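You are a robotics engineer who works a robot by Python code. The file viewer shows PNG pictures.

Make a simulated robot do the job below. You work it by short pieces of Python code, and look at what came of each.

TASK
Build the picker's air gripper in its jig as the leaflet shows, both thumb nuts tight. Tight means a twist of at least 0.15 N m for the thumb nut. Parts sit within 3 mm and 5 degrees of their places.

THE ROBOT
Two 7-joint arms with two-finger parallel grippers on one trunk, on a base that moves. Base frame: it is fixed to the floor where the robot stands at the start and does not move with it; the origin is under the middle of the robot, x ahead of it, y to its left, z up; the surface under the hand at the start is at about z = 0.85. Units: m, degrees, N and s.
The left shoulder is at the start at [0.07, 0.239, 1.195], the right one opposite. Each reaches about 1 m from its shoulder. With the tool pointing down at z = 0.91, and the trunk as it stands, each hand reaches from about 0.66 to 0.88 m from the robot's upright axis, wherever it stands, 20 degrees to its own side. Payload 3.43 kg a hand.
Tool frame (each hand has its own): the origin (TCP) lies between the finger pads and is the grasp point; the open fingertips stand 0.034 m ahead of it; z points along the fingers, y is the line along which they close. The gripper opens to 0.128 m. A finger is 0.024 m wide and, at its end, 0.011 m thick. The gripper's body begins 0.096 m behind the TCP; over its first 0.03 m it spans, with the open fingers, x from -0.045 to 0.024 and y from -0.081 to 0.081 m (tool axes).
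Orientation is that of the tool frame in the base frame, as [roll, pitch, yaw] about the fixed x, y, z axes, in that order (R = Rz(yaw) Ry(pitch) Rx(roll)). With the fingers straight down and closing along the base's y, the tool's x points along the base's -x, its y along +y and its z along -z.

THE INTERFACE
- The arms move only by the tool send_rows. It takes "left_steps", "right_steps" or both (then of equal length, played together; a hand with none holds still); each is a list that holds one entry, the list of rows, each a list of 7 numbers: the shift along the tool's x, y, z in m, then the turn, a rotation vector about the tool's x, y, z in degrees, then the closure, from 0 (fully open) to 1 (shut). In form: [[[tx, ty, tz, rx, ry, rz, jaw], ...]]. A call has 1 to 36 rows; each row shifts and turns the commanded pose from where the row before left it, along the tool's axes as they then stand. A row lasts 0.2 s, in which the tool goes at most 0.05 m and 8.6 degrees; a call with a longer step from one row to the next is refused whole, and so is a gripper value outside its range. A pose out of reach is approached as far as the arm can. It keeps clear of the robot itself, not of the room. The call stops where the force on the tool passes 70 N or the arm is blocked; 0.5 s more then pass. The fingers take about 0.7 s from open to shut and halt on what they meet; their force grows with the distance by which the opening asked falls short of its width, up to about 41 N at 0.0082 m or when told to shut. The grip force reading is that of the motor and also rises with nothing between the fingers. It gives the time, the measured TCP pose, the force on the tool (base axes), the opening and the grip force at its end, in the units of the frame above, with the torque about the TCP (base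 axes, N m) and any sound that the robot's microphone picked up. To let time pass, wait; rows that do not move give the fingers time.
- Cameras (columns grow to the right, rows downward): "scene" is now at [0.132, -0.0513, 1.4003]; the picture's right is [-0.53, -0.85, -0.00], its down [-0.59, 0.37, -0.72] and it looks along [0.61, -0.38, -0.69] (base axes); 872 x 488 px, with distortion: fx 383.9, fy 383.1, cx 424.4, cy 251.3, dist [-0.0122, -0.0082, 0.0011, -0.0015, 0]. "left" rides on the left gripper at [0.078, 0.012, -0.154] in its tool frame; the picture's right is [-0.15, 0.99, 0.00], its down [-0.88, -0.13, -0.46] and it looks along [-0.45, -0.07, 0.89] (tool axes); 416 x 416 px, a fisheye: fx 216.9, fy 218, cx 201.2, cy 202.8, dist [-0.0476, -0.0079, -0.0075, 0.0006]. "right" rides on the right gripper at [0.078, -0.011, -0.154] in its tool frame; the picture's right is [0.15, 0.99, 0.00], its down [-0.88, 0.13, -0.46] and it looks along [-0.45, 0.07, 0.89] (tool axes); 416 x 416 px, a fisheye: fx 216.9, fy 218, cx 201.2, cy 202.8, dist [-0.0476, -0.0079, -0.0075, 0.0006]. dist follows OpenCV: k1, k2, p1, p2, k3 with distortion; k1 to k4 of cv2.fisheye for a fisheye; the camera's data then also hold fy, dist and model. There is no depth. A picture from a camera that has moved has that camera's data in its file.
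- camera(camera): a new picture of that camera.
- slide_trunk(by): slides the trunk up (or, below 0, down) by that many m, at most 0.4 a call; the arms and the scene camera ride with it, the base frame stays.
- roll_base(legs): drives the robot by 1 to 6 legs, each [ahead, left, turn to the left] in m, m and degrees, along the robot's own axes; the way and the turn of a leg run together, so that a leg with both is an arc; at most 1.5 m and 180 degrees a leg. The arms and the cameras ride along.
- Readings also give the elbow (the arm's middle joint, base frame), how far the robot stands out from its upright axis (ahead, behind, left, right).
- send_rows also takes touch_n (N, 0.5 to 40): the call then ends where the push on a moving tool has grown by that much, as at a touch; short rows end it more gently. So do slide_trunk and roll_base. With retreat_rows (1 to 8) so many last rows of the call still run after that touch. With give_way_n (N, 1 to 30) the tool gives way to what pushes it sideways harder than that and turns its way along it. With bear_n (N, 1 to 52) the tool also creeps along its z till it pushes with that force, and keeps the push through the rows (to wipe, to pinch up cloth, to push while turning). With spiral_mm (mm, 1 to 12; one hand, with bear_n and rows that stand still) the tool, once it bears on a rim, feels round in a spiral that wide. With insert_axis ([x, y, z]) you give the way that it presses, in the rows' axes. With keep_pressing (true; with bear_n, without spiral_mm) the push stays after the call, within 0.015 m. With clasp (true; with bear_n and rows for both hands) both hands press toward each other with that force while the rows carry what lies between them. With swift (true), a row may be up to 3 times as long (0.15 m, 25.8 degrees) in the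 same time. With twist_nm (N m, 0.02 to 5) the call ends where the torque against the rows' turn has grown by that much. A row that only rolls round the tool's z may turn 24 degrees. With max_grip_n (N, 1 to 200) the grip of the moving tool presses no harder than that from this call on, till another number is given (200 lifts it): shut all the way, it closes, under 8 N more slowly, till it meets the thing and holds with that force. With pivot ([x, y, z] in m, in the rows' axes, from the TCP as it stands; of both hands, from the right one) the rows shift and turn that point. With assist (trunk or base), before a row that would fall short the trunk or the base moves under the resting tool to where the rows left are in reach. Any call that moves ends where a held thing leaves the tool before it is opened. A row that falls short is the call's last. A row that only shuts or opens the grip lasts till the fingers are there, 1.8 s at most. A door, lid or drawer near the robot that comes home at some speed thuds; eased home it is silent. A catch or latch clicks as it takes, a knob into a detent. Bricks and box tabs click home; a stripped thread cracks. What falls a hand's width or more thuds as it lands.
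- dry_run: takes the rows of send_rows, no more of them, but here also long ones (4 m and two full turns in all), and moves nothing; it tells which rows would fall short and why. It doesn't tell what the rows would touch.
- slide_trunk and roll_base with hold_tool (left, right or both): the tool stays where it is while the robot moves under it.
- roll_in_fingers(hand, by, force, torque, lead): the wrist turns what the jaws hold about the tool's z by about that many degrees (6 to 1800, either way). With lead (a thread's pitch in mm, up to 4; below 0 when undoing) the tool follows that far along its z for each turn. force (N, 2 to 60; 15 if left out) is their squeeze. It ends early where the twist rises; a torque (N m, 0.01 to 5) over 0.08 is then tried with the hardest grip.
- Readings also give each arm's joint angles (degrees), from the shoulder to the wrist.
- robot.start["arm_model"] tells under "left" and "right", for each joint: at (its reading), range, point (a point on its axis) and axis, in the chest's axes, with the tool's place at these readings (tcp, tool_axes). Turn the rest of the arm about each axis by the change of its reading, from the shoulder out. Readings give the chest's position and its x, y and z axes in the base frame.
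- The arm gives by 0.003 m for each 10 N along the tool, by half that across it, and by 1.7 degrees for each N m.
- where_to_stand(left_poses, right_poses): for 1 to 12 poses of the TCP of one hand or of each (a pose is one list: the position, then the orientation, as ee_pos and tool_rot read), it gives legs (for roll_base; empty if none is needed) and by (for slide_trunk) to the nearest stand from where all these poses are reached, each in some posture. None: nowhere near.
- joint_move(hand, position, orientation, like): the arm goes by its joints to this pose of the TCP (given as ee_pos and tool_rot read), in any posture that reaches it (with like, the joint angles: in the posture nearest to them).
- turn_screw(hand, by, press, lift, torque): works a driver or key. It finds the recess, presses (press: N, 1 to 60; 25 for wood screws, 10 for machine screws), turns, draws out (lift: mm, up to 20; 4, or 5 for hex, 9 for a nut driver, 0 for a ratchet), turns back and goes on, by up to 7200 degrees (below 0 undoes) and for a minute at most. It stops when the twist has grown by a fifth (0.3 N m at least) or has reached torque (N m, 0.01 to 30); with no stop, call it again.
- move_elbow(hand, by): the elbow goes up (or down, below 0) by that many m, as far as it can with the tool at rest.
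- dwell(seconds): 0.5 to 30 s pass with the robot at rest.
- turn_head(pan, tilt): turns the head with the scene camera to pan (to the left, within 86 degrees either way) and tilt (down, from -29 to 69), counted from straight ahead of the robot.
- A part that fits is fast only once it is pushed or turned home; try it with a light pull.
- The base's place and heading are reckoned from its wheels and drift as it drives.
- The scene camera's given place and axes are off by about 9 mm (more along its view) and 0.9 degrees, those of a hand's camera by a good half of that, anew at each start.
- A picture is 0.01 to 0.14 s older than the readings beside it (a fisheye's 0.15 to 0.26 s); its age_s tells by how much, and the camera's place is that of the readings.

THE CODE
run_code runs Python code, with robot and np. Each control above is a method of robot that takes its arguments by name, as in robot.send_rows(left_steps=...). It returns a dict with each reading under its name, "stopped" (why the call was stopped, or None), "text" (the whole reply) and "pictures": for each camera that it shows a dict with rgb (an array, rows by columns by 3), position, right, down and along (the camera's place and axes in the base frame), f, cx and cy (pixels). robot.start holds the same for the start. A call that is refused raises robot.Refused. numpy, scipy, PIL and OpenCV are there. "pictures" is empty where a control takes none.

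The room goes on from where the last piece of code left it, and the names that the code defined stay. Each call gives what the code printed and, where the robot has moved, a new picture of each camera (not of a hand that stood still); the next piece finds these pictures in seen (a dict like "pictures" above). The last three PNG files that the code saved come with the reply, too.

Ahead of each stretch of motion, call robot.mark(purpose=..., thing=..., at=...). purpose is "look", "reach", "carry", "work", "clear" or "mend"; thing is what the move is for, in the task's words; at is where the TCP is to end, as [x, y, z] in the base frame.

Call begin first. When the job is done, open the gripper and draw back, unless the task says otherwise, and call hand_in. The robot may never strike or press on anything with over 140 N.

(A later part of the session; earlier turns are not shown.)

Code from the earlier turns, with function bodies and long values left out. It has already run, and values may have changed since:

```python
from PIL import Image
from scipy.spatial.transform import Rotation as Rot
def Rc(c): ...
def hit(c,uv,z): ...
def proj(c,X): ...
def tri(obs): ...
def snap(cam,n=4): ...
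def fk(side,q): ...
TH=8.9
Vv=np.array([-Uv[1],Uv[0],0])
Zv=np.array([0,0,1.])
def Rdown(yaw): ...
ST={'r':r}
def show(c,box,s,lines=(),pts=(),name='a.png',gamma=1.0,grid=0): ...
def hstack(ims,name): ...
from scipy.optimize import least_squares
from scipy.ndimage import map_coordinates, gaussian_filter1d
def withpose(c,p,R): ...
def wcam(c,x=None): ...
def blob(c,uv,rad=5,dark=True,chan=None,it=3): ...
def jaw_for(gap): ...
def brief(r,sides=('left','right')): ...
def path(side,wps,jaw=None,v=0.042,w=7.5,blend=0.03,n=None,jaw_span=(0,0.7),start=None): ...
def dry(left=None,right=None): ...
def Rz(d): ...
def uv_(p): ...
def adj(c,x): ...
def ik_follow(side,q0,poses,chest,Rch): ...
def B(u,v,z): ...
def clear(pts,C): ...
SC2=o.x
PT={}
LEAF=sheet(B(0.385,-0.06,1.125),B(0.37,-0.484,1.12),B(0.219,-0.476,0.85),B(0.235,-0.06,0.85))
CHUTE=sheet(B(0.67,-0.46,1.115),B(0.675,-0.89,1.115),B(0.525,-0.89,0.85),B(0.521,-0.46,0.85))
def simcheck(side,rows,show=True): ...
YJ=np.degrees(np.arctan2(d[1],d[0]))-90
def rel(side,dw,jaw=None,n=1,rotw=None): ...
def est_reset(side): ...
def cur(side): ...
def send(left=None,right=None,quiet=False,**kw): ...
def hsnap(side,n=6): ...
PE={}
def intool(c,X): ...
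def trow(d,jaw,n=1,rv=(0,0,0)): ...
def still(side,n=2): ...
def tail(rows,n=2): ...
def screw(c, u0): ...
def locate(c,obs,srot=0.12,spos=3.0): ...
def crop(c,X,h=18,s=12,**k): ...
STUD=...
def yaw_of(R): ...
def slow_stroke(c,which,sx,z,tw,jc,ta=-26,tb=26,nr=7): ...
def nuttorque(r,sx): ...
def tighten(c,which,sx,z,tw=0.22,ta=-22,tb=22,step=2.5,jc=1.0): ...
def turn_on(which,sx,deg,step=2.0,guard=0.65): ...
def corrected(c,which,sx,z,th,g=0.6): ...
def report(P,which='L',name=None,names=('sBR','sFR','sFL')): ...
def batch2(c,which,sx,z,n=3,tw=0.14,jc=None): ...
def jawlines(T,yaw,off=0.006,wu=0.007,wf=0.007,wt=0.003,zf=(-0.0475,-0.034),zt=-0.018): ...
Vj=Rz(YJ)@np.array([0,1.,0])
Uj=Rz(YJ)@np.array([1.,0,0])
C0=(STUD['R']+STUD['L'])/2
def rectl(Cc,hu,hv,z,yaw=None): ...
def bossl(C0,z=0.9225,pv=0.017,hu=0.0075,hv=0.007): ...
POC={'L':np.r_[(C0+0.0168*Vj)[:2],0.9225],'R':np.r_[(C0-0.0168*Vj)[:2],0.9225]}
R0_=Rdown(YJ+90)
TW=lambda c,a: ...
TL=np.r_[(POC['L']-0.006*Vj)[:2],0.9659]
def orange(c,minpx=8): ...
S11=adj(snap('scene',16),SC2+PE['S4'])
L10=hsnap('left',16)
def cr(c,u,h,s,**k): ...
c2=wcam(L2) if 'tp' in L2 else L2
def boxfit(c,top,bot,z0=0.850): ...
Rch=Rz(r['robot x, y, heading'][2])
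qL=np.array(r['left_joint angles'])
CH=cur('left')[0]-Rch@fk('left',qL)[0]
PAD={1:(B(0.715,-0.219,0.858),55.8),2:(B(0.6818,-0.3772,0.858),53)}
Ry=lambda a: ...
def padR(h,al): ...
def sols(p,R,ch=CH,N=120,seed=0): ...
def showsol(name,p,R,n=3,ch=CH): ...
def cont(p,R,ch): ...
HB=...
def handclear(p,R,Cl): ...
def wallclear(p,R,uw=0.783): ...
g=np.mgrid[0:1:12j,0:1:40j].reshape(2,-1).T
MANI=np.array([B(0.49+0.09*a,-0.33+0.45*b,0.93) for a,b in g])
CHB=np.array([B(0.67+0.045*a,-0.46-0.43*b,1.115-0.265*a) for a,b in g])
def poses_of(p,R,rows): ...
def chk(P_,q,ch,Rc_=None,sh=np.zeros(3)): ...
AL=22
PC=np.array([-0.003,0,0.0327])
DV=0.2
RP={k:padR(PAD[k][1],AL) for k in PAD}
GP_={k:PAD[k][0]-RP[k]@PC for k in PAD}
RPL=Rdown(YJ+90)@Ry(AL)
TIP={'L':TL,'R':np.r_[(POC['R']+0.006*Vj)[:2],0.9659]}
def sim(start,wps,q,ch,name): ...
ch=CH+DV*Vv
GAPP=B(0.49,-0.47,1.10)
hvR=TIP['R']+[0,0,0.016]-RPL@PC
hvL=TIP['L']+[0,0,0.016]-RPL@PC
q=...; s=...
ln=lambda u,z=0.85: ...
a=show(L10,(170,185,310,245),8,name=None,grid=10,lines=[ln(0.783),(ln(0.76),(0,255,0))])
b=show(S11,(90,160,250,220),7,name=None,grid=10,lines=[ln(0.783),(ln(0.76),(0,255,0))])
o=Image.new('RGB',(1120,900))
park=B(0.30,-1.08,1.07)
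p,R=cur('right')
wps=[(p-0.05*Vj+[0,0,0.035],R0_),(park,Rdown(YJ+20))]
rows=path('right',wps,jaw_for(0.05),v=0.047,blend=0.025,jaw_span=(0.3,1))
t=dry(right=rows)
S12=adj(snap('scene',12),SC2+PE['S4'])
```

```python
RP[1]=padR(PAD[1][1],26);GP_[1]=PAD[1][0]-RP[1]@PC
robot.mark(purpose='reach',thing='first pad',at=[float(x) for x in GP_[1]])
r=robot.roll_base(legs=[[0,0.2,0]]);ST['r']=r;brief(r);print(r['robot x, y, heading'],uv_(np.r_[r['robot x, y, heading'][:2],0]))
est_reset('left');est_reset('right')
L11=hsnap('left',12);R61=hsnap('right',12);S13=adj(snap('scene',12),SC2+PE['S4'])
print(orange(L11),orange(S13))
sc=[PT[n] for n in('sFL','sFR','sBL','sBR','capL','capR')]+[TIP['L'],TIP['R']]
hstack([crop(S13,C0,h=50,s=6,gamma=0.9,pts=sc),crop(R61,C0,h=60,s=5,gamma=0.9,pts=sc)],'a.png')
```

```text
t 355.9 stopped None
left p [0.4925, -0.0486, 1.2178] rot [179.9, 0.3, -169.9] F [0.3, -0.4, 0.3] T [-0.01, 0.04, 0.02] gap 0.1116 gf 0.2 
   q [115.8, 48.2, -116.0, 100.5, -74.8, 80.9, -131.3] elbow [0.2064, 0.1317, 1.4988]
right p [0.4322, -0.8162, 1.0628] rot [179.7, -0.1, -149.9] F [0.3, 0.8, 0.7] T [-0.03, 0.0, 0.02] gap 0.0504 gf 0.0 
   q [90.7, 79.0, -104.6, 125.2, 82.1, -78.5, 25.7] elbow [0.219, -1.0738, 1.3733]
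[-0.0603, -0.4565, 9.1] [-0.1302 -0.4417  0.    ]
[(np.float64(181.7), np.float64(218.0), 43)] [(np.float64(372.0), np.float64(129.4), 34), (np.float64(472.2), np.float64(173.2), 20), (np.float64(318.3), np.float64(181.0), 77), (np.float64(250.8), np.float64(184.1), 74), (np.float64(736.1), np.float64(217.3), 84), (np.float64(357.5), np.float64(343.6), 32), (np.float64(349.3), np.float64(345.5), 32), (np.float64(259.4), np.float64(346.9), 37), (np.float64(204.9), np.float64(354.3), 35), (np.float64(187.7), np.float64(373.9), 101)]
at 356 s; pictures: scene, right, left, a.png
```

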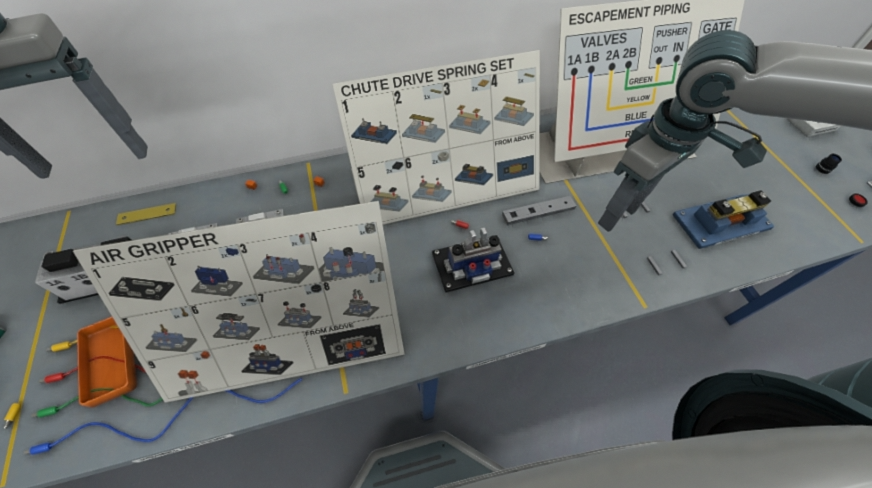

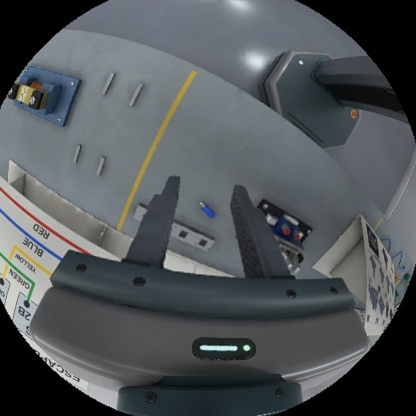

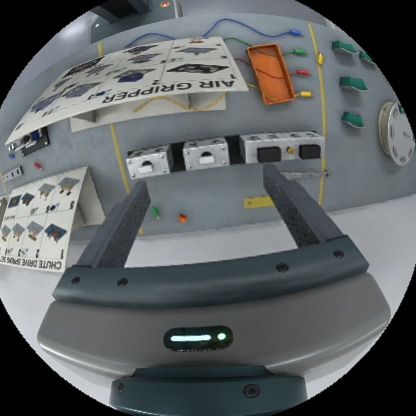

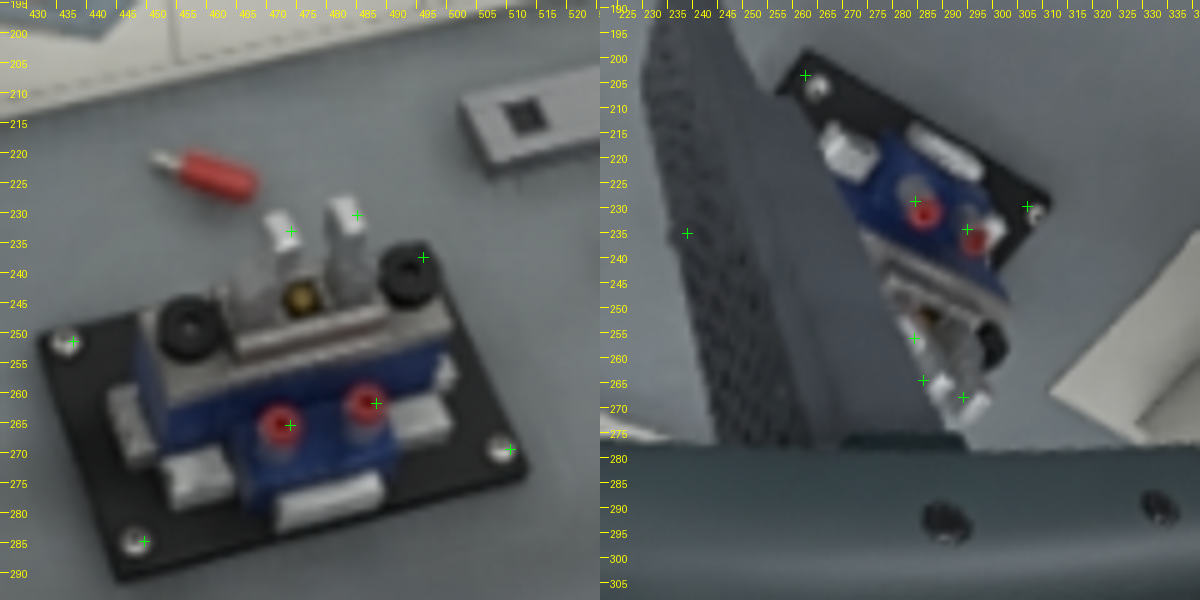

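```python
def feats(S,guess):
    out={}
    for n in('sFL','sFR','sBL'):out[n]=blob(S,proj(S,PT[n])+guess,4,False)
    for n in('capL','capR'):out[n]=blob(S,proj(S,PT[n])+guess,5,False,(1,-.5,-.5))
    return out
f12=feats(S12,np.array([0,0]));f13=feats(S13,np.array([-1.5,0]))
D=[]
for n in f12:
    a,b=hit(S12,f12[n],PT[n][2]),hit(S13,f13[n],PT[n][2]);D.append(b-a);print(n,uv_(a-PT[n]),uv_(b-PT[n]))
print('jig shift',uv_(np.mean(D,0)))
for k,(a,b) in{1:((162.5,201.9),(250.8,184.1)),2:((231.5,197.9),(318.3,181.0))}.items():print(k,uv_(hit(S13,b,0.858)-hit(S11,a,0.858)),uv_(hit(S13,b,0.858)))
print('left cam',uv_(hit(L11,(181.7,218.0),0.858)))
for n,g_ in(('sFR',(265,206)),('sFL',(308.5,231.5))):print(n,uv_(hit(R61,blob(R61,g_,4,False),PT[n][2])-PT[n]))
print('tips in the old scene picture',[uv_(hit(S12,blob(S12,proj(S12,TIP[k]),5,False),0.9659)-TIP[k]) for k in'LR'])
```

```text
sFL [-0.0012 -0.0012  0.    ] [-0.0008  0.0032  0.    ]
sFR [-0.0007 -0.0007  0.    ] [-0.      0.0029  0.    ]
sBL [ 0.0032 -0.0007  0.    ] [0.0018 0.0025 0.    ]
capL [ 0.0002 -0.0005  0.    ] [0.0011 0.0029 0.    ]
capR [ 0.0005 -0.0006  0.    ] [0.0006 0.003  0.    ]
jig shift [0.0002 0.0036 0.    ]
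1 [0.0007 0.0036 0.    ] [ 0.7128 -0.216   0.858 ]
2 [-0.001  0.003  0.   ] [ 0.6804 -0.3732  0.858 ]
left cam [ 0.7132 -0.2135  0.858 ]
sFR [0.0009 0.007  0.    ]
sFL [0.0008 0.0059 0.    ]
tips in the old scene picture [array([-0.0001, -0.0009,  0.    ]), array([-0.0004, -0.0011,  0.    ])]
at 356 s; pictures: none, as the robot has not moved
```

```python
SH=B(0.0002,0.0042,0)
for d_ in(PT,STUD,POC,TIP):
    for k in d_:d_[k]=d_[k]+SH
C0=C0+SH;LEAF=LEAF+SH;CHUTE=CHUTE+SH;CHB=CHB+SH;MANI=MANI+SH
PAD={1:(B(0.7145,-0.2147,0.858),55.8),2:(B(0.6815,-0.373,0.858),53)}
GP_={k:PAD[k][0]-RP[k]@PC for k in PAD}
def planL(wps,jaw=None,pause=3,**k):
    rows=tail(path('left',wps,jaw,**k),pause);r=ST['r'];Rc_=Rz(r['robot x, y, heading'][2]);q=np.array(r['left_joint angles'])
    ch=cur('left')[0]-Rc_@fk('left',q)[0];print('rows',len(rows));chk(poses_of(*cur('left'),rows),q,ch,Rc_)
    t=dry(left=rows);print(t[:400]);return rows,'every row is in reach' in t
h1=GP_[1]+B(-0.003,0,0.04)
rows,ok=planL([(B(0.57,-0.16,1.16),Rdown(TH+105)@Ry(16)),(GP_[1]+B(-0.02,0,0.11),RP[1]),(h1,RP[1])],jaw_for(0.042),v=0.045,w=8.2,blend=0.05)
```

```text
rows 25
  hand: leaf 0.098 chute 0.188 manifold 0.066 wall 0.035 | links: leaf 0.147 chute 0.293 ik err 0.0002 
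  q end [  84.   24. -125.   53.  -63.   32.  -14.] min [  84.   24. -129.   53.  -74.   32. -129.] max [ 115.   48. -116.   99.  -61.   81.   -8.]
every row is in reach
at 356 s; pictures: scene
```

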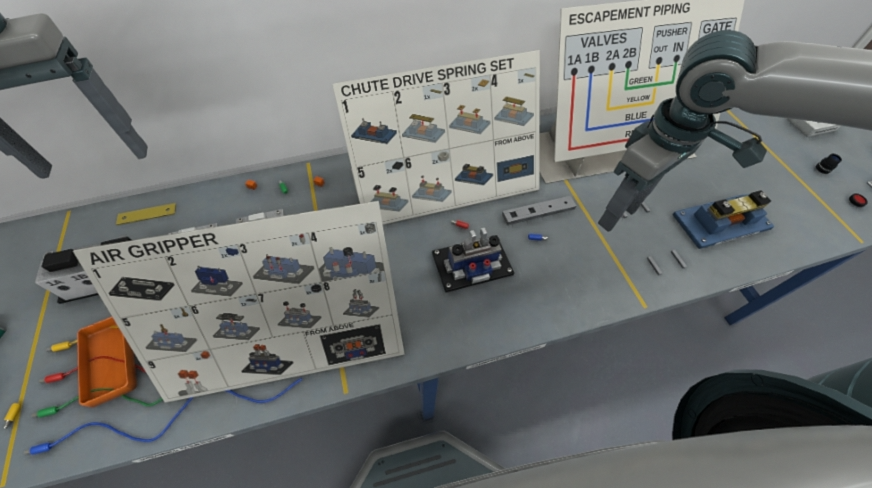

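```python
L10s=withpose(L10,np.array(L10['position'])+SH,Rc(L10))
hstack([show(L10s,(200,125,330,180),6,name=None,grid=10),show(L11,(115,130,245,185),6,name=None,grid=10)],'a.png')
for a,b in(((241.5,157.5),(146,170)),((298,152),(207,161))):
    X,res=tri([(L10s,blob(L10s,a,5,False)),(L11,blob(L11,b,5,False))]);print(uv_(X),res)
```

```text
[ 0.5297 -0.2539  0.9486] [array([-0. , -0.2]), array([0. , 0.2])]
[ 0.5288 -0.1231  0.9459] [array([-0. , -0.4]), array([0. , 0.4])]
at 356 s; pictures: a.png
```

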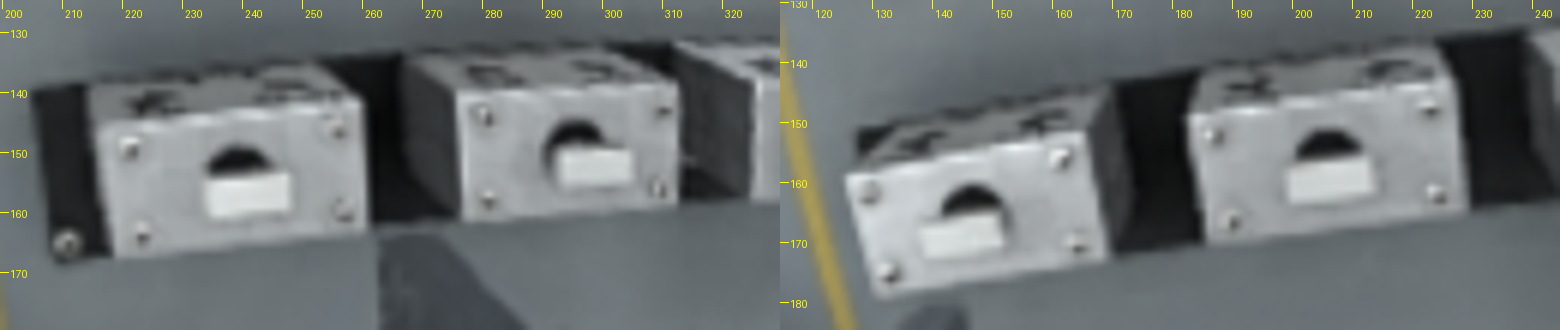

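```python
MANI=np.vstack([[B(0.495+0.065*a,-0.31+0.45*b,0.925) for a,b in g],[B(u_,v_,0.952) for u_ in(0.52,0.54) for v_ in np.linspace(-0.27,0.1,38)]])
print([round(handclear(GP_[k],RP[k],MANI),3) for k in(1,2)],[round(wallclear(GP_[k],RP[k],0.768),3) for k in(1,2)])
assert ok
r=send(left=rows)
L12=hsnap('left',10)
def padl(Cc,h,dims=(0.0193,0.013,0.0155)):
    top=rectl(Cc,dims[0]/2,dims[1]/2,Cc[2]+dims[2]/2,h);bot=rectl(Cc,dims[0]/2,dims[1]/2,Cc[2]-dims[2]/2,h)
    return [top,(bot,(0,255,0))]
hstack([crop(L12,PAD[1][0],h=32,s=9,gamma=0.9),crop(L12,PAD[1][0],h=32,s=9,gamma=0.9,lines=padl(PAD[1][0],TH+PAD[1][1]))],'a.png')
```

```text
[np.float64(0.043), np.float64(0.06)] [np.float64(0.017), np.float64(0.039)]
t 361.6 stopped None
left p [0.7274, -0.0973, 0.9286] rot [179.9, -25.9, -25.3] F [0.3, 0.2, 0.1] T [0.0, -0.01, 0.01] gap 0.0416 gf 0.0 
   q [82.8, 24.3, -121.4, 52.8, -66.3, 33.2, -13.4] elbow [0.3396, 0.0024, 1.312]
  >> left joints allow a turn about the tool's z of: [160.0, -200.0]
   reading-expected mm [ 1.3 -0.7  0.2] deg [-0.04  0.12 -0.11]
   est left [ 0.7025 -0.2085  0.9288] [179.9409 -25.9632 -25.3284]
at 362 s; pictures: scene, left, a.png
```

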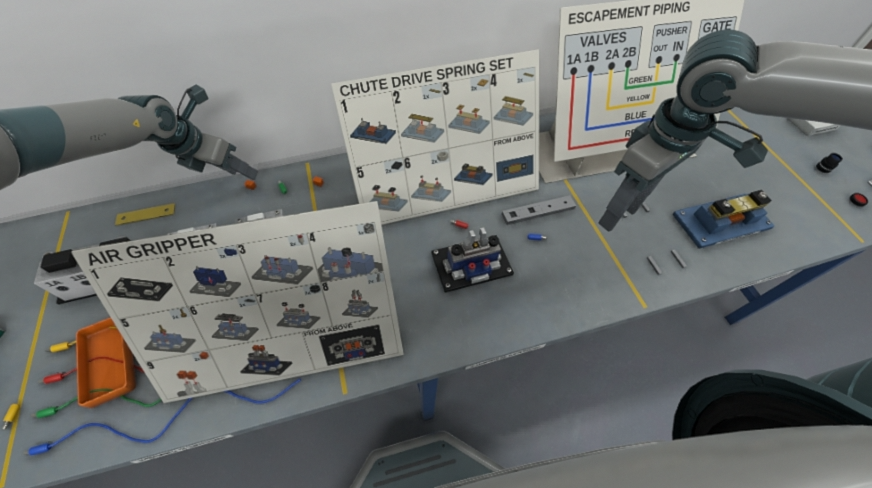

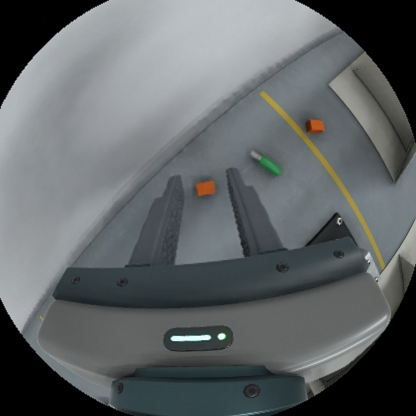

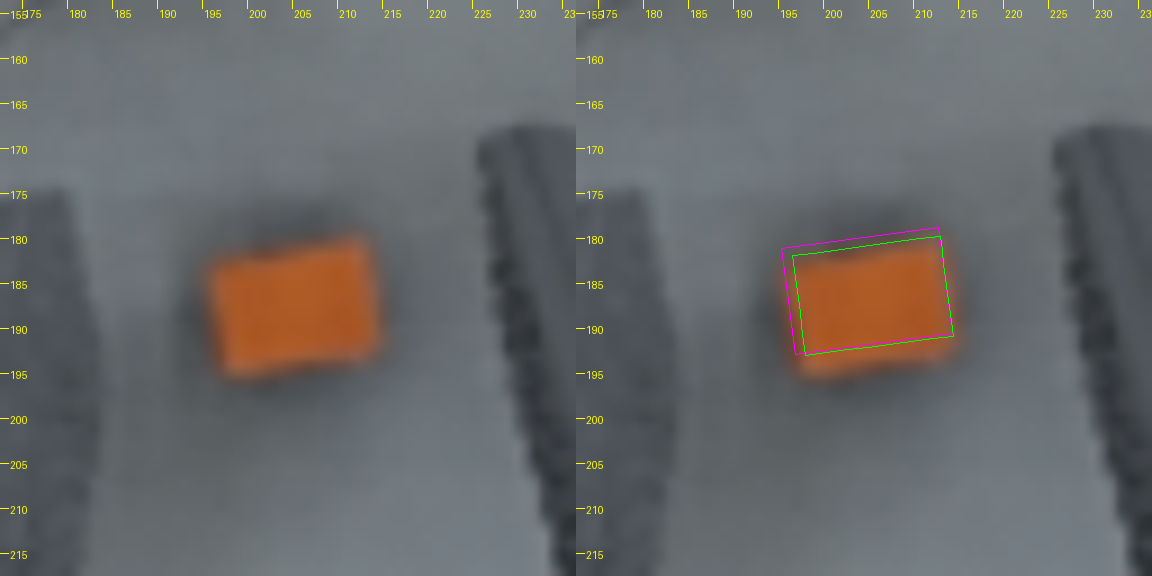

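```python
def rectfit(c,Cc,h,dims,chan=(1,0,-1),sides=(0,1,2,3),free=True,rng=0.003,v=True):
    """fit a level rectangle at height Cc[2] to the picture's colour edges"""
    img=np.asarray(c['rgb'],float)@np.array(chan,float);x=np.array([Cc[0],Cc[1],h,*dims]);z=Cc[2]
    for it in range(3):
        Rr=Rz(x[2]);E=[]
        for k in sides:
            n=[(1,0),(0,1),(-1,0),(0,-1)][k];t=(-n[1],n[0]);hn=x[3+k%2]/2;ht=x[4-k%2]/2
            for s_ in np.linspace(-0.65,0.65,9):
                P0=np.r_[x[:2],z]+Rr@np.array([n[0]*hn+t[0]*ht*s_,n[1]*hn+t[1]*ht*s_,0]);ds=np.linspace(-rng,rng,61)
                Q=P0+np.outer(ds,Rr@np.array([*n,0]));U=proj(c,Q);pr=map_coordinates(img,[U[:,1],U[:,0]],order=3)
                gq=-gaussian_filter1d(pr,4,order=1,mode='nearest');w=np.clip(gq-0.6*gq.max(),0,None);E.append((k,(Q*w[:,None]).sum(0)/w.sum()))
        def f(y):
            Rr=Rz(y[2]);o=[]
            for k,Q in E:
                n=np.array([(1,0,0),(0,1,0),(-1,0,0),(0,-1,0)][k],float);o.append(((Q-np.r_[y[:2],z])@(Rr@n)-y[3+k%2]/2)*1000)
            return np.r_[o,(y[3:]-dims)*(100 if free else 1e4)]
        x=least_squares(f,x,x_scale=[1e-3,1e-3,1,1e-3,1e-3],loss='soft_l1',f_scale=0.3).x
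    if v:print('   rect',uv_(np.r_[x[:2],z]),'heading %.1f'%(x[2]-TH),'dims',np.round(x[3:]*1000,1))
    return np.r_[x[:2],z],x[2],x[3:]
X1,h1_,dm=rectfit(L12,hit(L12,(205.3,187.6),0.8655),TH+55.8,(0.0193,0.013))
X2,h2_,_=rectfit(L12,hit(L12,(316,125),0.8655),TH+53,(0.0193,0.013),sides=(0,1,3))
S14=adj(snap('scene',10),SC2+PE['S4']);print(orange(S14)[:5])
print('tri',uv_(tri([(L12,(205.3,187.8)),(S13,(250.8,184.1))])[0]))
```

```text
rect [ 0.7127 -0.2136  0.8655] heading 56.7 dims [19.5 13.7]
   rect [ 0.6792 -0.3704  0.8655] heading 53.6 dims [19.3 17. ]
[(np.float64(371.0), np.float64(129.4), 34), (np.float64(471.6), np.float64(172.9), 19), (np.float64(317.6), np.float64(180.9), 77), (np.float64(249.7), np.float64(184.1), 75), (np.float64(736.3), np.float64(216.7), 85)]
tri [ 0.7135 -0.2146  0.857 ]
at 362 s; pictures: none, as the robot has not moved
```

```python
R1g=padR(h1_-TH,26);Pc1=X1-[0,0,0.0078];g1=Pc1-R1g@PC
p,R=cur('left')
rows=path('left',[(g1+[0,0,0.025],R1g),(g1,R1g)],jaw_for(0.028),v=0.015,jaw_span=(0.3,1.0))
rows+=trow([0,0,0],jaw_for(0.028),1)
chk(poses_of(p,R,rows),np.array(ST['r']['left_joint angles']),p-Rz(9.1)@fk('left',ST['r']['left_joint angles'])[0],Rz(9.1))
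rows+=trow([0,0,0],jaw_for(0.013),3)
t=dry(left=rows);assert 'every row is in reach' in t,t
r=send(left=rows)
L13=hsnap('left',10)
hstack([crop(L13,X1,h=32,s=9,gamma=0.9),crop(L13,X1,h=32,s=9,gamma=0.9,lines=padl(Pc1,h1_))],'a.png')
```

```text
hand: leaf 0.154 chute 0.188 manifold 0.042 wall 0.034 | links: leaf 0.110 chute 0.292 ik err 0.0001 
  q end [  78.   22. -119.   46.  -65.   33.  -17.] min [  78.   22. -121.   46.  -66.   33.  -17.] max [  82.   24. -119.   51.  -65.   34.  -14.]
t 363.9 stopped None
left p [0.7257, -0.0954, 0.8886] rot [179.9, -25.9, -24.1] F [-0.2, -1.0, 0.7] T [-0.01, -0.02, -0.02] gap 0.0193 gf 24.9 
   q [77.9, 22.3, -119.7, 47.0, -65.5, 32.0, -16.0] elbow [0.3419, -0.011, 1.2732]
  >> left joints allow a turn about the tool's z of: [150.0, -200.0]
   reading-expected mm [-0.9  0.5  0.1] deg [-0.06  0.09  0.26]
   est left [ 0.7026 -0.2071  0.8884] [179.9625 -25.9875 -24.3308]
at 364 s; pictures: scene, left, a.png
```

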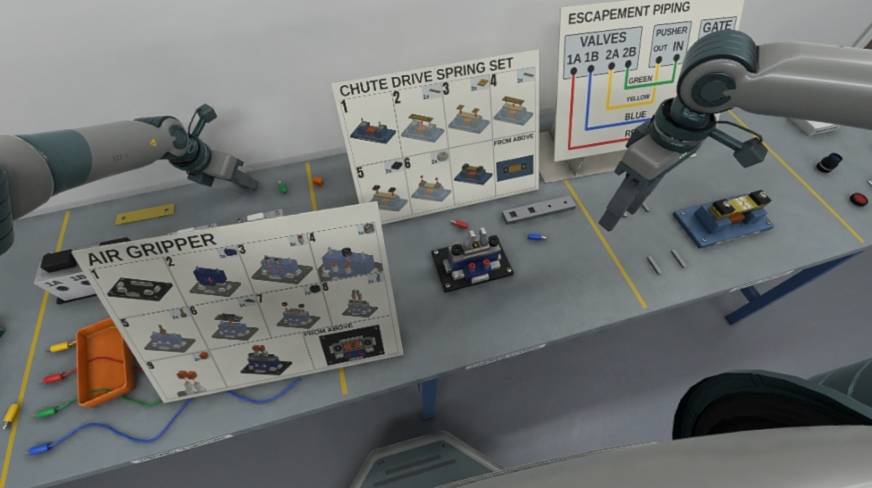

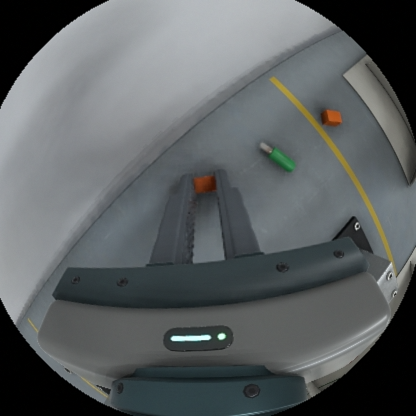

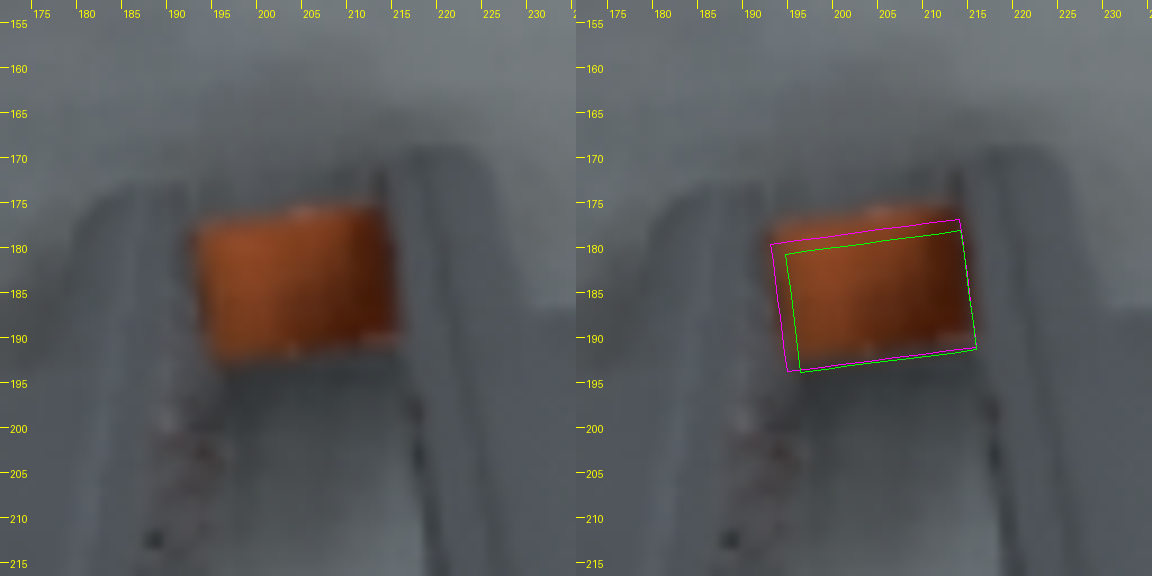

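```python
Xg,hg,dm=rectfit(L13,hit(L13,(204.6,184),0.8657),h1_,(0.020,0.014),chan=(1,-0.5,-0.5))
PT1=intool(L13,Xg);print('pad top in tool',PT1,'rel heading',hg-h1_)
UP1=L13['tR'].T@Zv;print(UP1)
for S_ in(S13,S14):
    f=feats(S_,np.array([0,0]));off=np.mean([hit(S_,f[n],PT[n][2])-PT[n] for n in('capL','capR','sFL','sFR')],0)
    print('tips',[uv_(hit(S_,blob(S_,proj(S_,TIP[k]),5,False),0.9659)-TIP[k]-off) for k in'LR'])
f=f12;off=np.mean([hit(S12,f[n],PT[n][2])-PT[n] for n in('capL','capR','sFL','sFR')],0)
print('tips',[uv_(hit(S12,blob(S12,proj(S12,TIP[k]-SH),5,False),0.9659)-TIP[k]-off) for k in'LR'])
RPL1=Rdown(YJ+90)@Ry(26)
hvR=TIP['R']+[0,0,0.007+0.0157]-RPL1@PT1
p,R=cur('left');GAPP=B(0.49,-0.46,1.11)
rows,ok=planL([(p+B(-0.015,0,0.13),R),(GAPP,Rdown(TH+115)@Ry(26)),(hvR+B(0.012,0,0.055),RPL1),(hvR,RPL1)],jaw_for(0.011),pause=4,v=0.042,w=7,blend=0.05)
```

```text
rect [ 0.7137 -0.2145  0.8657] heading 56.6 dims [19.3 14. ]
pad top in tool [0.002  0.0001 0.0263] rel heading -0.0491570052569017
[ 0.4382  0.0006 -0.8989]
tips [array([ 0.0004, -0.0005,  0.    ]), array([ 0.0011, -0.0007,  0.    ])]
tips [array([ 0.0005, -0.0005,  0.    ]), array([ 0.001 , -0.0006,  0.    ])]
tips [array([ 0.0002, -0.0001,  0.    ]), array([-0.0001, -0.0003,  0.    ])]
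rows 24
  hand: leaf 0.035 chute 0.076 manifold 0.051 wall 0.036 | links: leaf 0.109 chute 0.250 ik err 0.0000 
  q end [  99.   -6. -125.   95.  -88.   28.   10.] min [  80.   -6. -131.   50.  -88.   28.  -14.] max [ 110.   29. -121.  103.  -66.   34.   15.]
every row is in reach
at 364 s; pictures: scene
```

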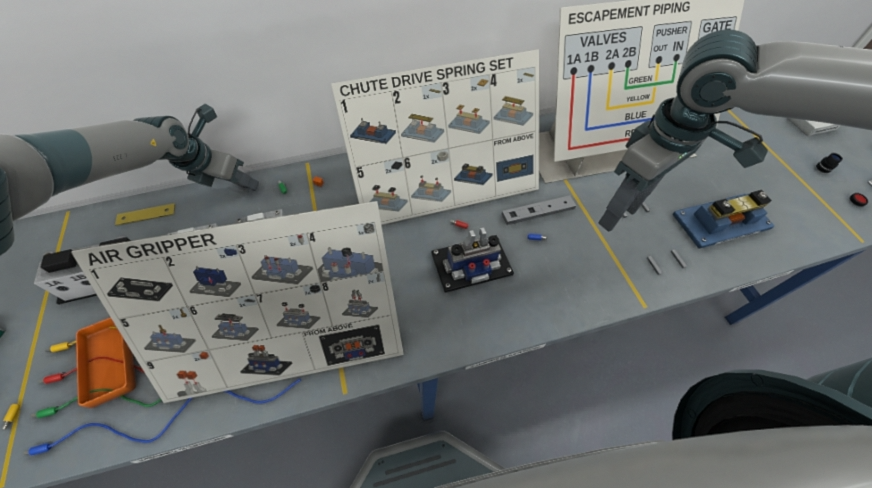

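```python
P_=poses_of(*cur('left'),rows);cl=[handclear(a,b,LEAF) for a,b in P_];print(np.round(cl,3))
if min(cl)<cl[-1]-0.004:
    rows,ok=planL([(p+B(-0.015,0,0.13),R),(B(0.515,-0.50,1.11),Rdown(TH+115)@Ry(26)),(hvR+B(0.025,-0.005,0.055),RPL1),(hvR,RPL1)],jaw_for(0.011),pause=4,v=0.042,w=7,blend=0.04)
assert ok
robot.mark(purpose='carry',thing='first pad',at=[float(x) for x in hvR-[0,0,0.018]])
r=send(left=rows)
L14=hsnap('left',10)
sc=[PT[n] for n in('sFL','sFR','sBL','sBR','capL','capR')]+[TIP['L'],TIP['R']]
show(L14,(130,105,290,265),6,name='a.png',gamma=0.8,grid=10,pts=sc);
```

```text
[0.152 0.154 0.164 0.157 0.143 0.125 0.108 0.091 0.077 0.063 0.054 0.052 0.049 0.042 0.035 0.047 0.068 0.075 0.064 0.059 0.059 0.059 0.059 0.059]
rows 24
  hand: leaf 0.047 chute 0.044 manifold 0.051 wall 0.036 | links: leaf 0.109 chute 0.225 ik err 0.0000 
  q end [  99.   -6. -126.   95.  -88.   27.   10.] min [  80.   -6. -129.   50.  -88.   27.  -14.] max [ 107.   28. -120.   96.  -66.   34.   11.]
every row is in reach
t 368.8 stopped None
left p [0.4679, -0.5882, 1.0106] rot [179.8, -25.9, -79.8] F [-0.3, 0.0, 0.1] T [-0.03, 0.01, 0.0] gap 0.0192 gf 32.2 
   q [94.9, -3.9, -120.9, 94.4, -93.3, 33.0, 12.0] elbow [0.3986, -0.1994, 1.4002]
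  >> left joints allow a turn about the tool's z of: [180.0, -160.0]
   reading-expected mm [-0.8  0.1 -0.3] deg [0.09 0.14 0.26]
   est left [ 0.372  -0.6535  1.0113] [179.9601 -25.9787 -80.0396]
at 369 s; pictures: scene, left, a.png
```

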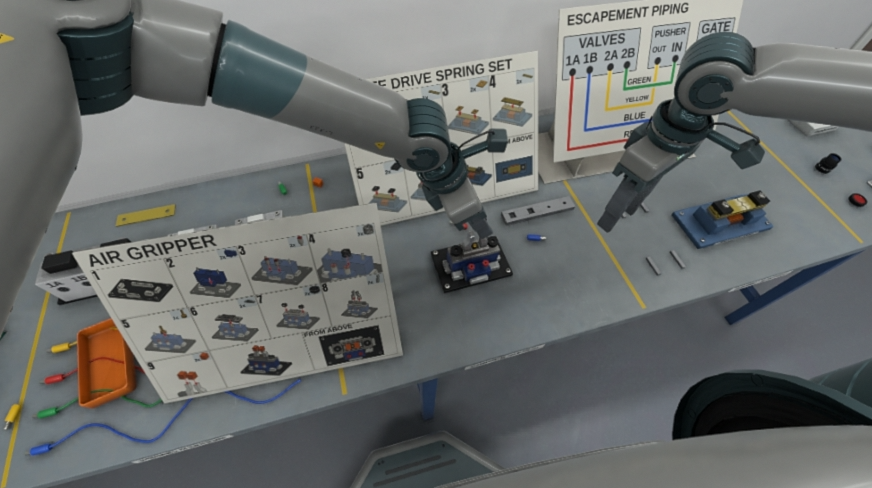

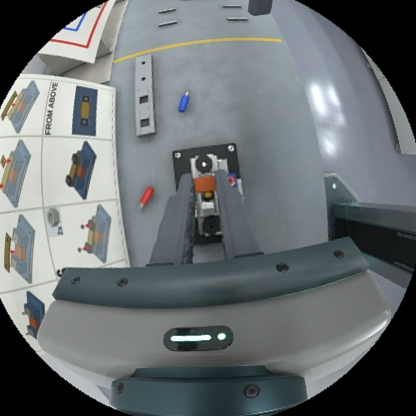

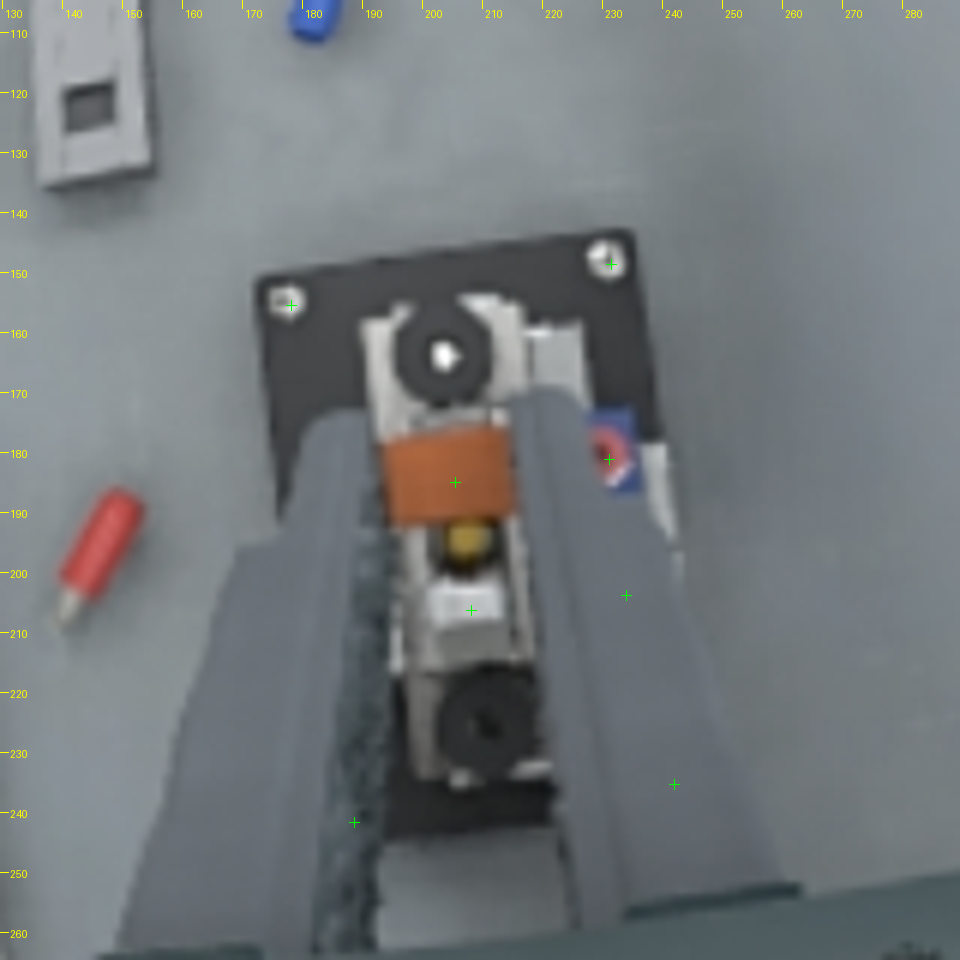

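```python
def locL(c,extra=(),names=('sBR','sFR')):
    c=wcam(c)
    ob_=[(PT[n],screw(c,proj(c,PT[n])),0.25) for n in names]
    ob_+=[(STUD['R'],blob(c,proj(c,STUD['R']),5,False),0.5)]+list(extra)
    return locate(c,ob_,srot=0.15)
c14=locL(L14,extra=[(np.r_[C0[:2],0.924],blob(L14,(207.1,194.2),5,False,(1,.5,-1.5)),0.5),(STUD['L']+[0,0,0.003],blob(L14,(211,225.5),4),0.7)])
Xl,hl,dl=rectfit(c14,hit(c14,(207.3,204.8),0.9659),YJ,(0.012,0.007),chan=(.33,.33,.33),rng=0.002);print('left tip - model',uv_(Xl-TIP['L']))
zt=(c14['tp']+c14['tR']@PT1)[2]
Xp,hp,dp=rectfit(c14,hit(c14,(204.6,184),zt),YJ,(0.020,0.014),chan=(1,-0.5,-0.5));print('pad in tool',intool(c14,Xp),PT1)
print('tip - pad',(TIP['R']-Xp)@Rz(YJ),'yaw',hp-YJ,hl-YJ,'up',np.degrees(c14['tR']@UP1)[:2])
show(c14,(180,155,235,215),14,name='a.png',gamma=0.9,grid=5,lines=[rectl(Xp,0.01,0.007,zt,hp),(rectl(TIP['R'],0.006,0.0035,0.9659),(0,255,0)),(rectl(TIP['L'],0.006,0.0035,0.9659),(0,255,0))]);
```

```text
locate: shift [-1.2  1.9  0.9] rot [-0.02 -0.02  0.02] res [[-0.1, -0.1], [-0.0, 0.0], [-0.2, -0.1], [0.7, 3.3], [0.1, -0.5]]
   rect [ 0.3718 -0.645   0.9659] heading 0.3 dims [12.5  6.4]
left tip - model [-0.0001  0.0003  0.    ]
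   rect [ 0.3711 -0.6652  0.9895] heading 1.0 dims [19.2 13.4]
pad in tool [ 0.0022 -0.0001  0.0263] [0.002  0.0001 0.0263]
tip - pad [ 0.0012 -0.0017 -0.0236] yaw 0.06547367428040296 -0.6735058436625927 up [-0.0207  0.0061]
at 369 s; pictures: a.png
```

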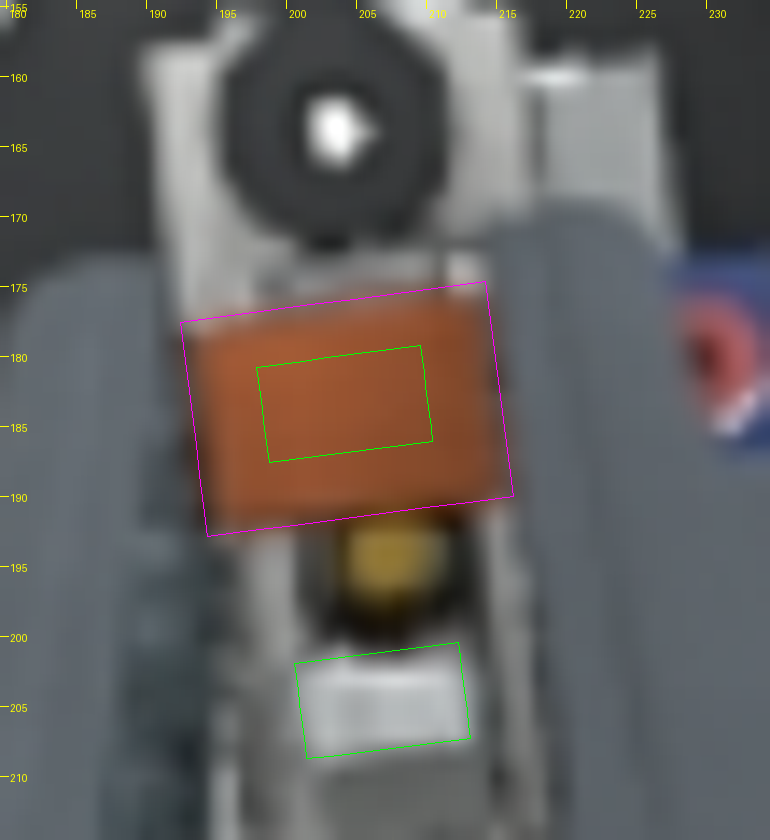

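```python
d=0.0012*Uj-0.0016*Vj
rows=rel('left',d+[0,0,-0.003])+rel('left',[0,0,-0.002])+rel('left',[0,0,-0.02],n=8)
r=send(left=rows,touch_n=4)
def padstate(P,which,PTt,other=True):
    ex=[(STUD['L']+[0,0,0.003],blob(P,proj(P,STUD['L']+[0,0,0.003]),4),0.7)] if other else []
    c=locL(P,extra=ex);zt=(c['tp']+c['tR']@PTt)[2]
    Xp,hp,dp=rectfit(c,c['tp']+c['tR']@PTt,YJ,(0.020,0.014),chan=(1,-0.5,-0.5));print('   pad in tool',intool(c,Xp),'was',PTt)
    print('   tip - pad top',(TIP[which]-Xp)@Rz(YJ),'yaw %.1f'%(hp-YJ));return c,Xp
L15=hsnap('left',10);c15,Xp=padstate(L15,'R',PT1)
hstack([show(c14,(180,155,235,215),11,name=None,gamma=0.9,grid=5),show(c15,(180,155,235,215),11,name=None,gamma=0.9,grid=5,lines=[(rectl(TIP['R'],0.006,0.0035,0.9659),(0,255,0)),(rectl(TIP['L'],0.006,0.0035,0.9659),(0,255,0))])],'a.png')
```

```text
t 370.5 stopped stopped in row 6 (left hand): the force on the tool changed by as much as was asked; the commanded pose now lies on the row's line, as far along as the tool got
left p [0.47, -0.5905, 1.0036] rot [179.8, -25.9, -79.8] F [0.1, -0.5, -0.4] T [0.01, -0.02, -0.02] gap 0.0192 gf 32.6 
   q [93.9, -4.2, -121.1, 93.5, -93.6, 32.9, 11.6] elbow [0.4006, -0.2046, 1.3962]
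  >> left joints allow a turn about the tool's z of: [180.0, -200.0]
  >> stopped in row 6 (left hand): the force on the tool changed by as much as was asked; the commanded pose now lies on the row's line, as far along as the tool got
   est left [ 0.3729 -0.6563  1.0038] [179.8626 -25.9041 -79.809 ]
   locate: shift [ 0.4  2.1 -0.6] rot [ 0.02  0.03 -0.08] res [[0.0, -0.1], [0.1, 0.1], [-0.2, 0.1], [-0.7, -0.2]]
   rect [ 0.3735 -0.6676  0.9805] heading 1.1 dims [19.2 13.5]
   pad in tool [ 0.0021 -0.0001  0.0263] was [0.002  0.0001 0.0263]
   tip - pad top [-0.0012  0.0007 -0.0146] yaw 0.1
at 370 s; pictures: scene, left, a.png
```

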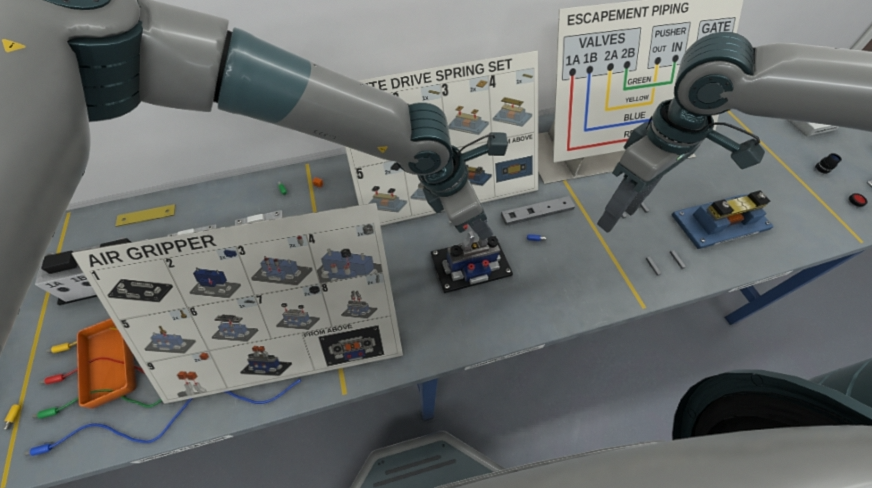

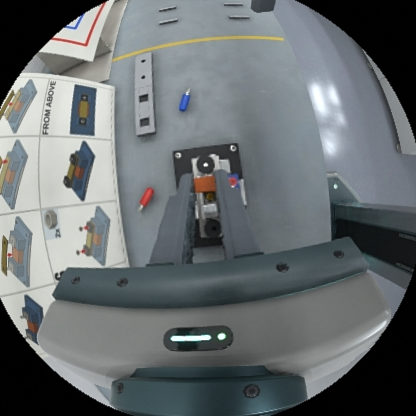

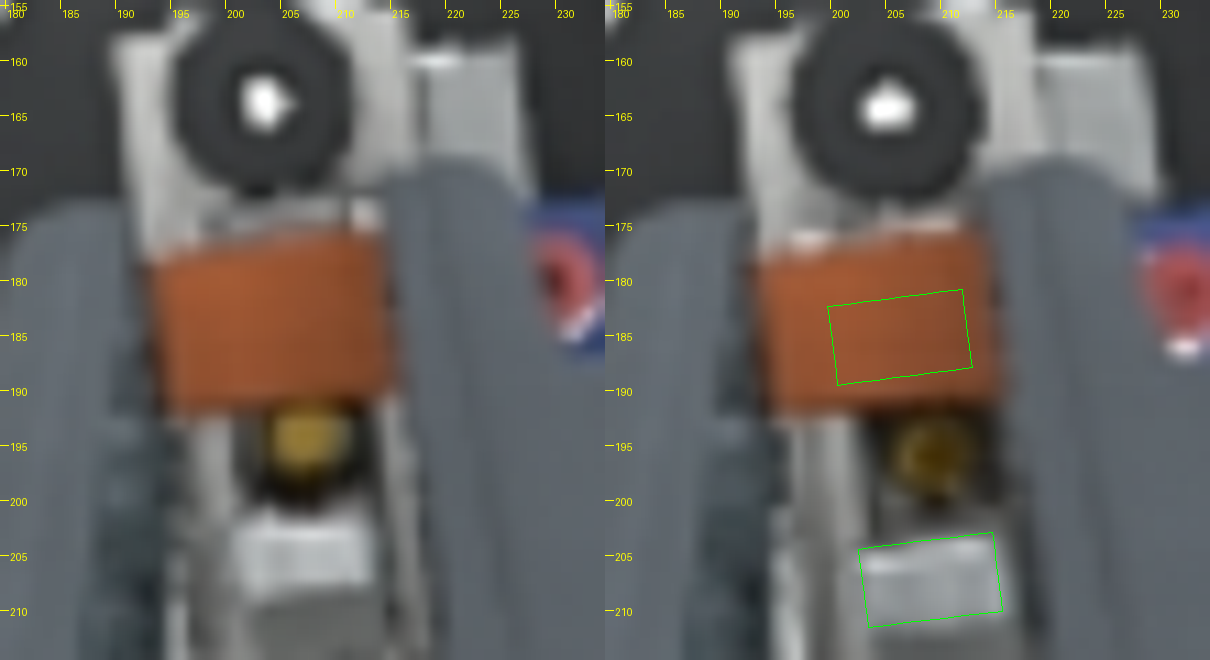

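```python
d=-0.0011*Uj+0.0006*Vj
rows=rel('left',d+[0,0,0.0008])+still('left',1)+rel('left',[0,0,-0.014],n=7)
r=send(left=rows,touch_n=5)
L16=hsnap('left',10);c16,Xp=padstate(L16,'R',PT1)
hstack([show(c16,(180,155,235,215),11,name=None,gamma=0.9,grid=5,lines=[(rectl(TIP['R'],0.006,0.0035,0.9659),(0,255,0)),(rectl(TIP['L'],0.006,0.0035,0.9659),(0,255,0))]),crop(hsnap('right',8),TIP['R'],h=22,s=15,gamma=0.8)],'a.png')
```

```text
t 372.5 stopped None
left p [0.4682, -0.5901, 0.9919] rot [179.9, -26.0, -79.8] F [-0.2, -0.3, 2.1] T [-0.03, -0.02, 0.0] gap 0.0192 gf 32.3 
   q [92.8, -4.3, -121.7, 93.0, -95.0, 32.4, 12.1] elbow [0.4012, -0.2009, 1.3839]
  >> left joints allow a turn about the tool's z of: [180.0, -200.0]
  >> heard: snap
   reading-expected mm [-0.4  0.2  1.8] deg [-0.1  -0.03 -0.02]
   est left [ 0.3716 -0.6556  0.9915] [179.879  -25.9555 -79.8255]
   locate: shift [-0.6  2.4  1.3] rot [-0.    0.02 -0.1 ] res [[-0.0, -0.2], [0.1, 0.1], [-0.0, 0.1], [-0.5, 0.2]]
   rect [ 0.3713 -0.6667  0.9701] heading 1.1 dims [19.2 13.4]
   pad in tool [ 0.0021 -0.0001  0.0263] was [0.002  0.0001 0.0263]
   tip - pad top [ 0.001  -0.0002 -0.0042] yaw 0.2
at 372 s; pictures: scene, left, a.png
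```

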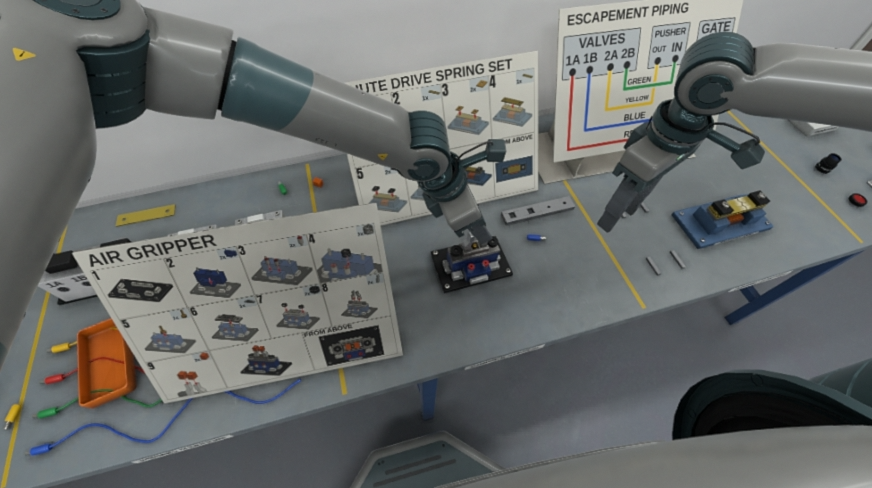

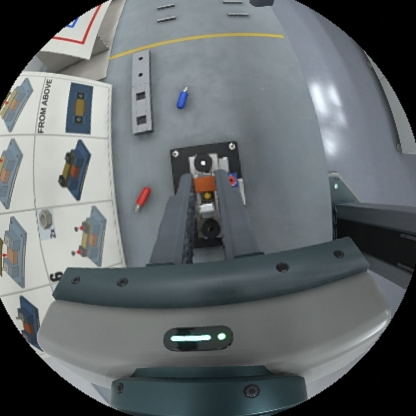

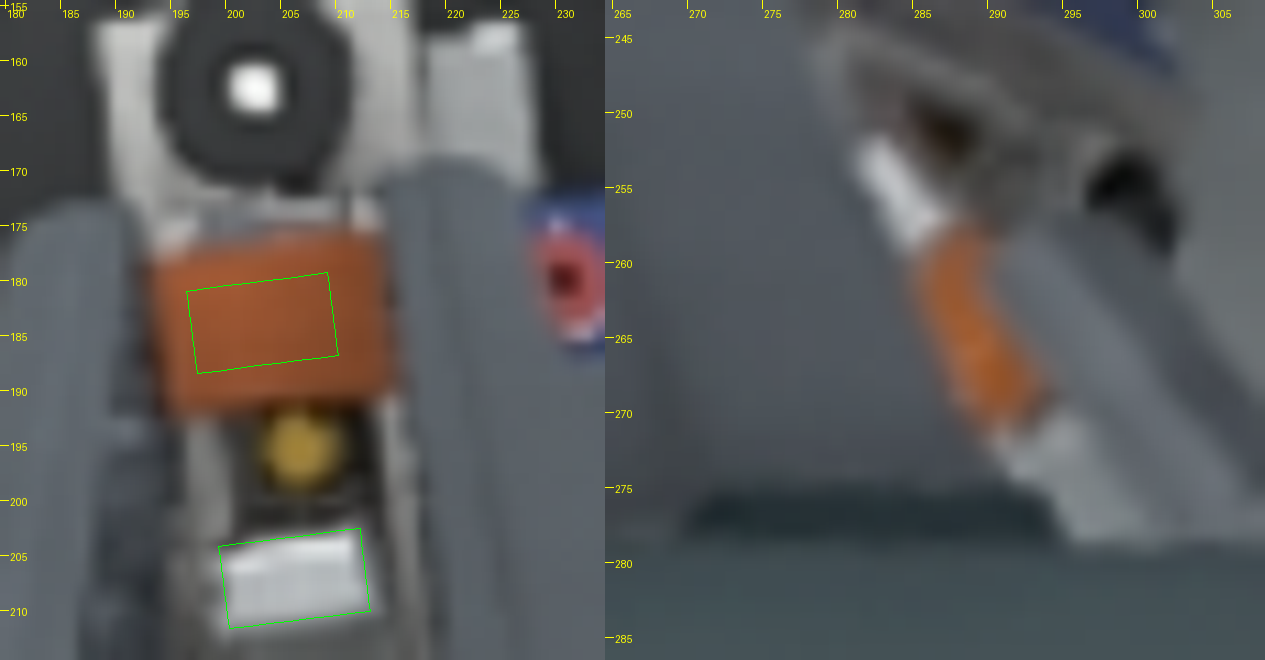

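```python
robot.mark(purpose='work',thing='first pad',at=[float(x) for x in cur('left')[0]])
r=send(left=tail(rel('left',[0,0,-0.0035],n=2),2))
L17=hsnap('left',10);c17,Xp=padstate(L17,'R',PT1)
```

```text
t 373.3 stopped None
left p [0.4683, -0.5899, 0.992] rot [-179.9, -26.2, -79.8] F [-0.2, 1.3, 10.8] T [-0.14, 0.01, -0.01] gap 0.0192 gf 32.4 
   q [92.6, -4.2, -121.6, 92.9, -95.2, 32.1, 12.1] elbow [0.3988, -0.2015, 1.3853]
  >> left joints allow a turn about the tool's z of: [180.0, -200.0]
   reading-expected mm [0.1 0.4 4.5] deg [-0.32 -0.2   0.07]
   est left [ 0.3716 -0.6555  0.9895] [179.9509 -26.0614 -79.8334]
   locate: shift [0.4 1.6 2.6] rot [-0.03 -0.01 -0.05] res [[-0.1, -0.2], [0.1, 0.0], [0.2, 0.6], [-0.4, -0.1]]
   rect [ 0.3724 -0.6674  0.9694] heading 1.5 dims [19.3 13.4]
   pad in tool [ 0.0021 -0.0001  0.0263] was [0.002  0.0001 0.0263]
   tip - pad top [-0.      0.0005 -0.0035] yaw 0.5
at 373 s; pictures: scene
```

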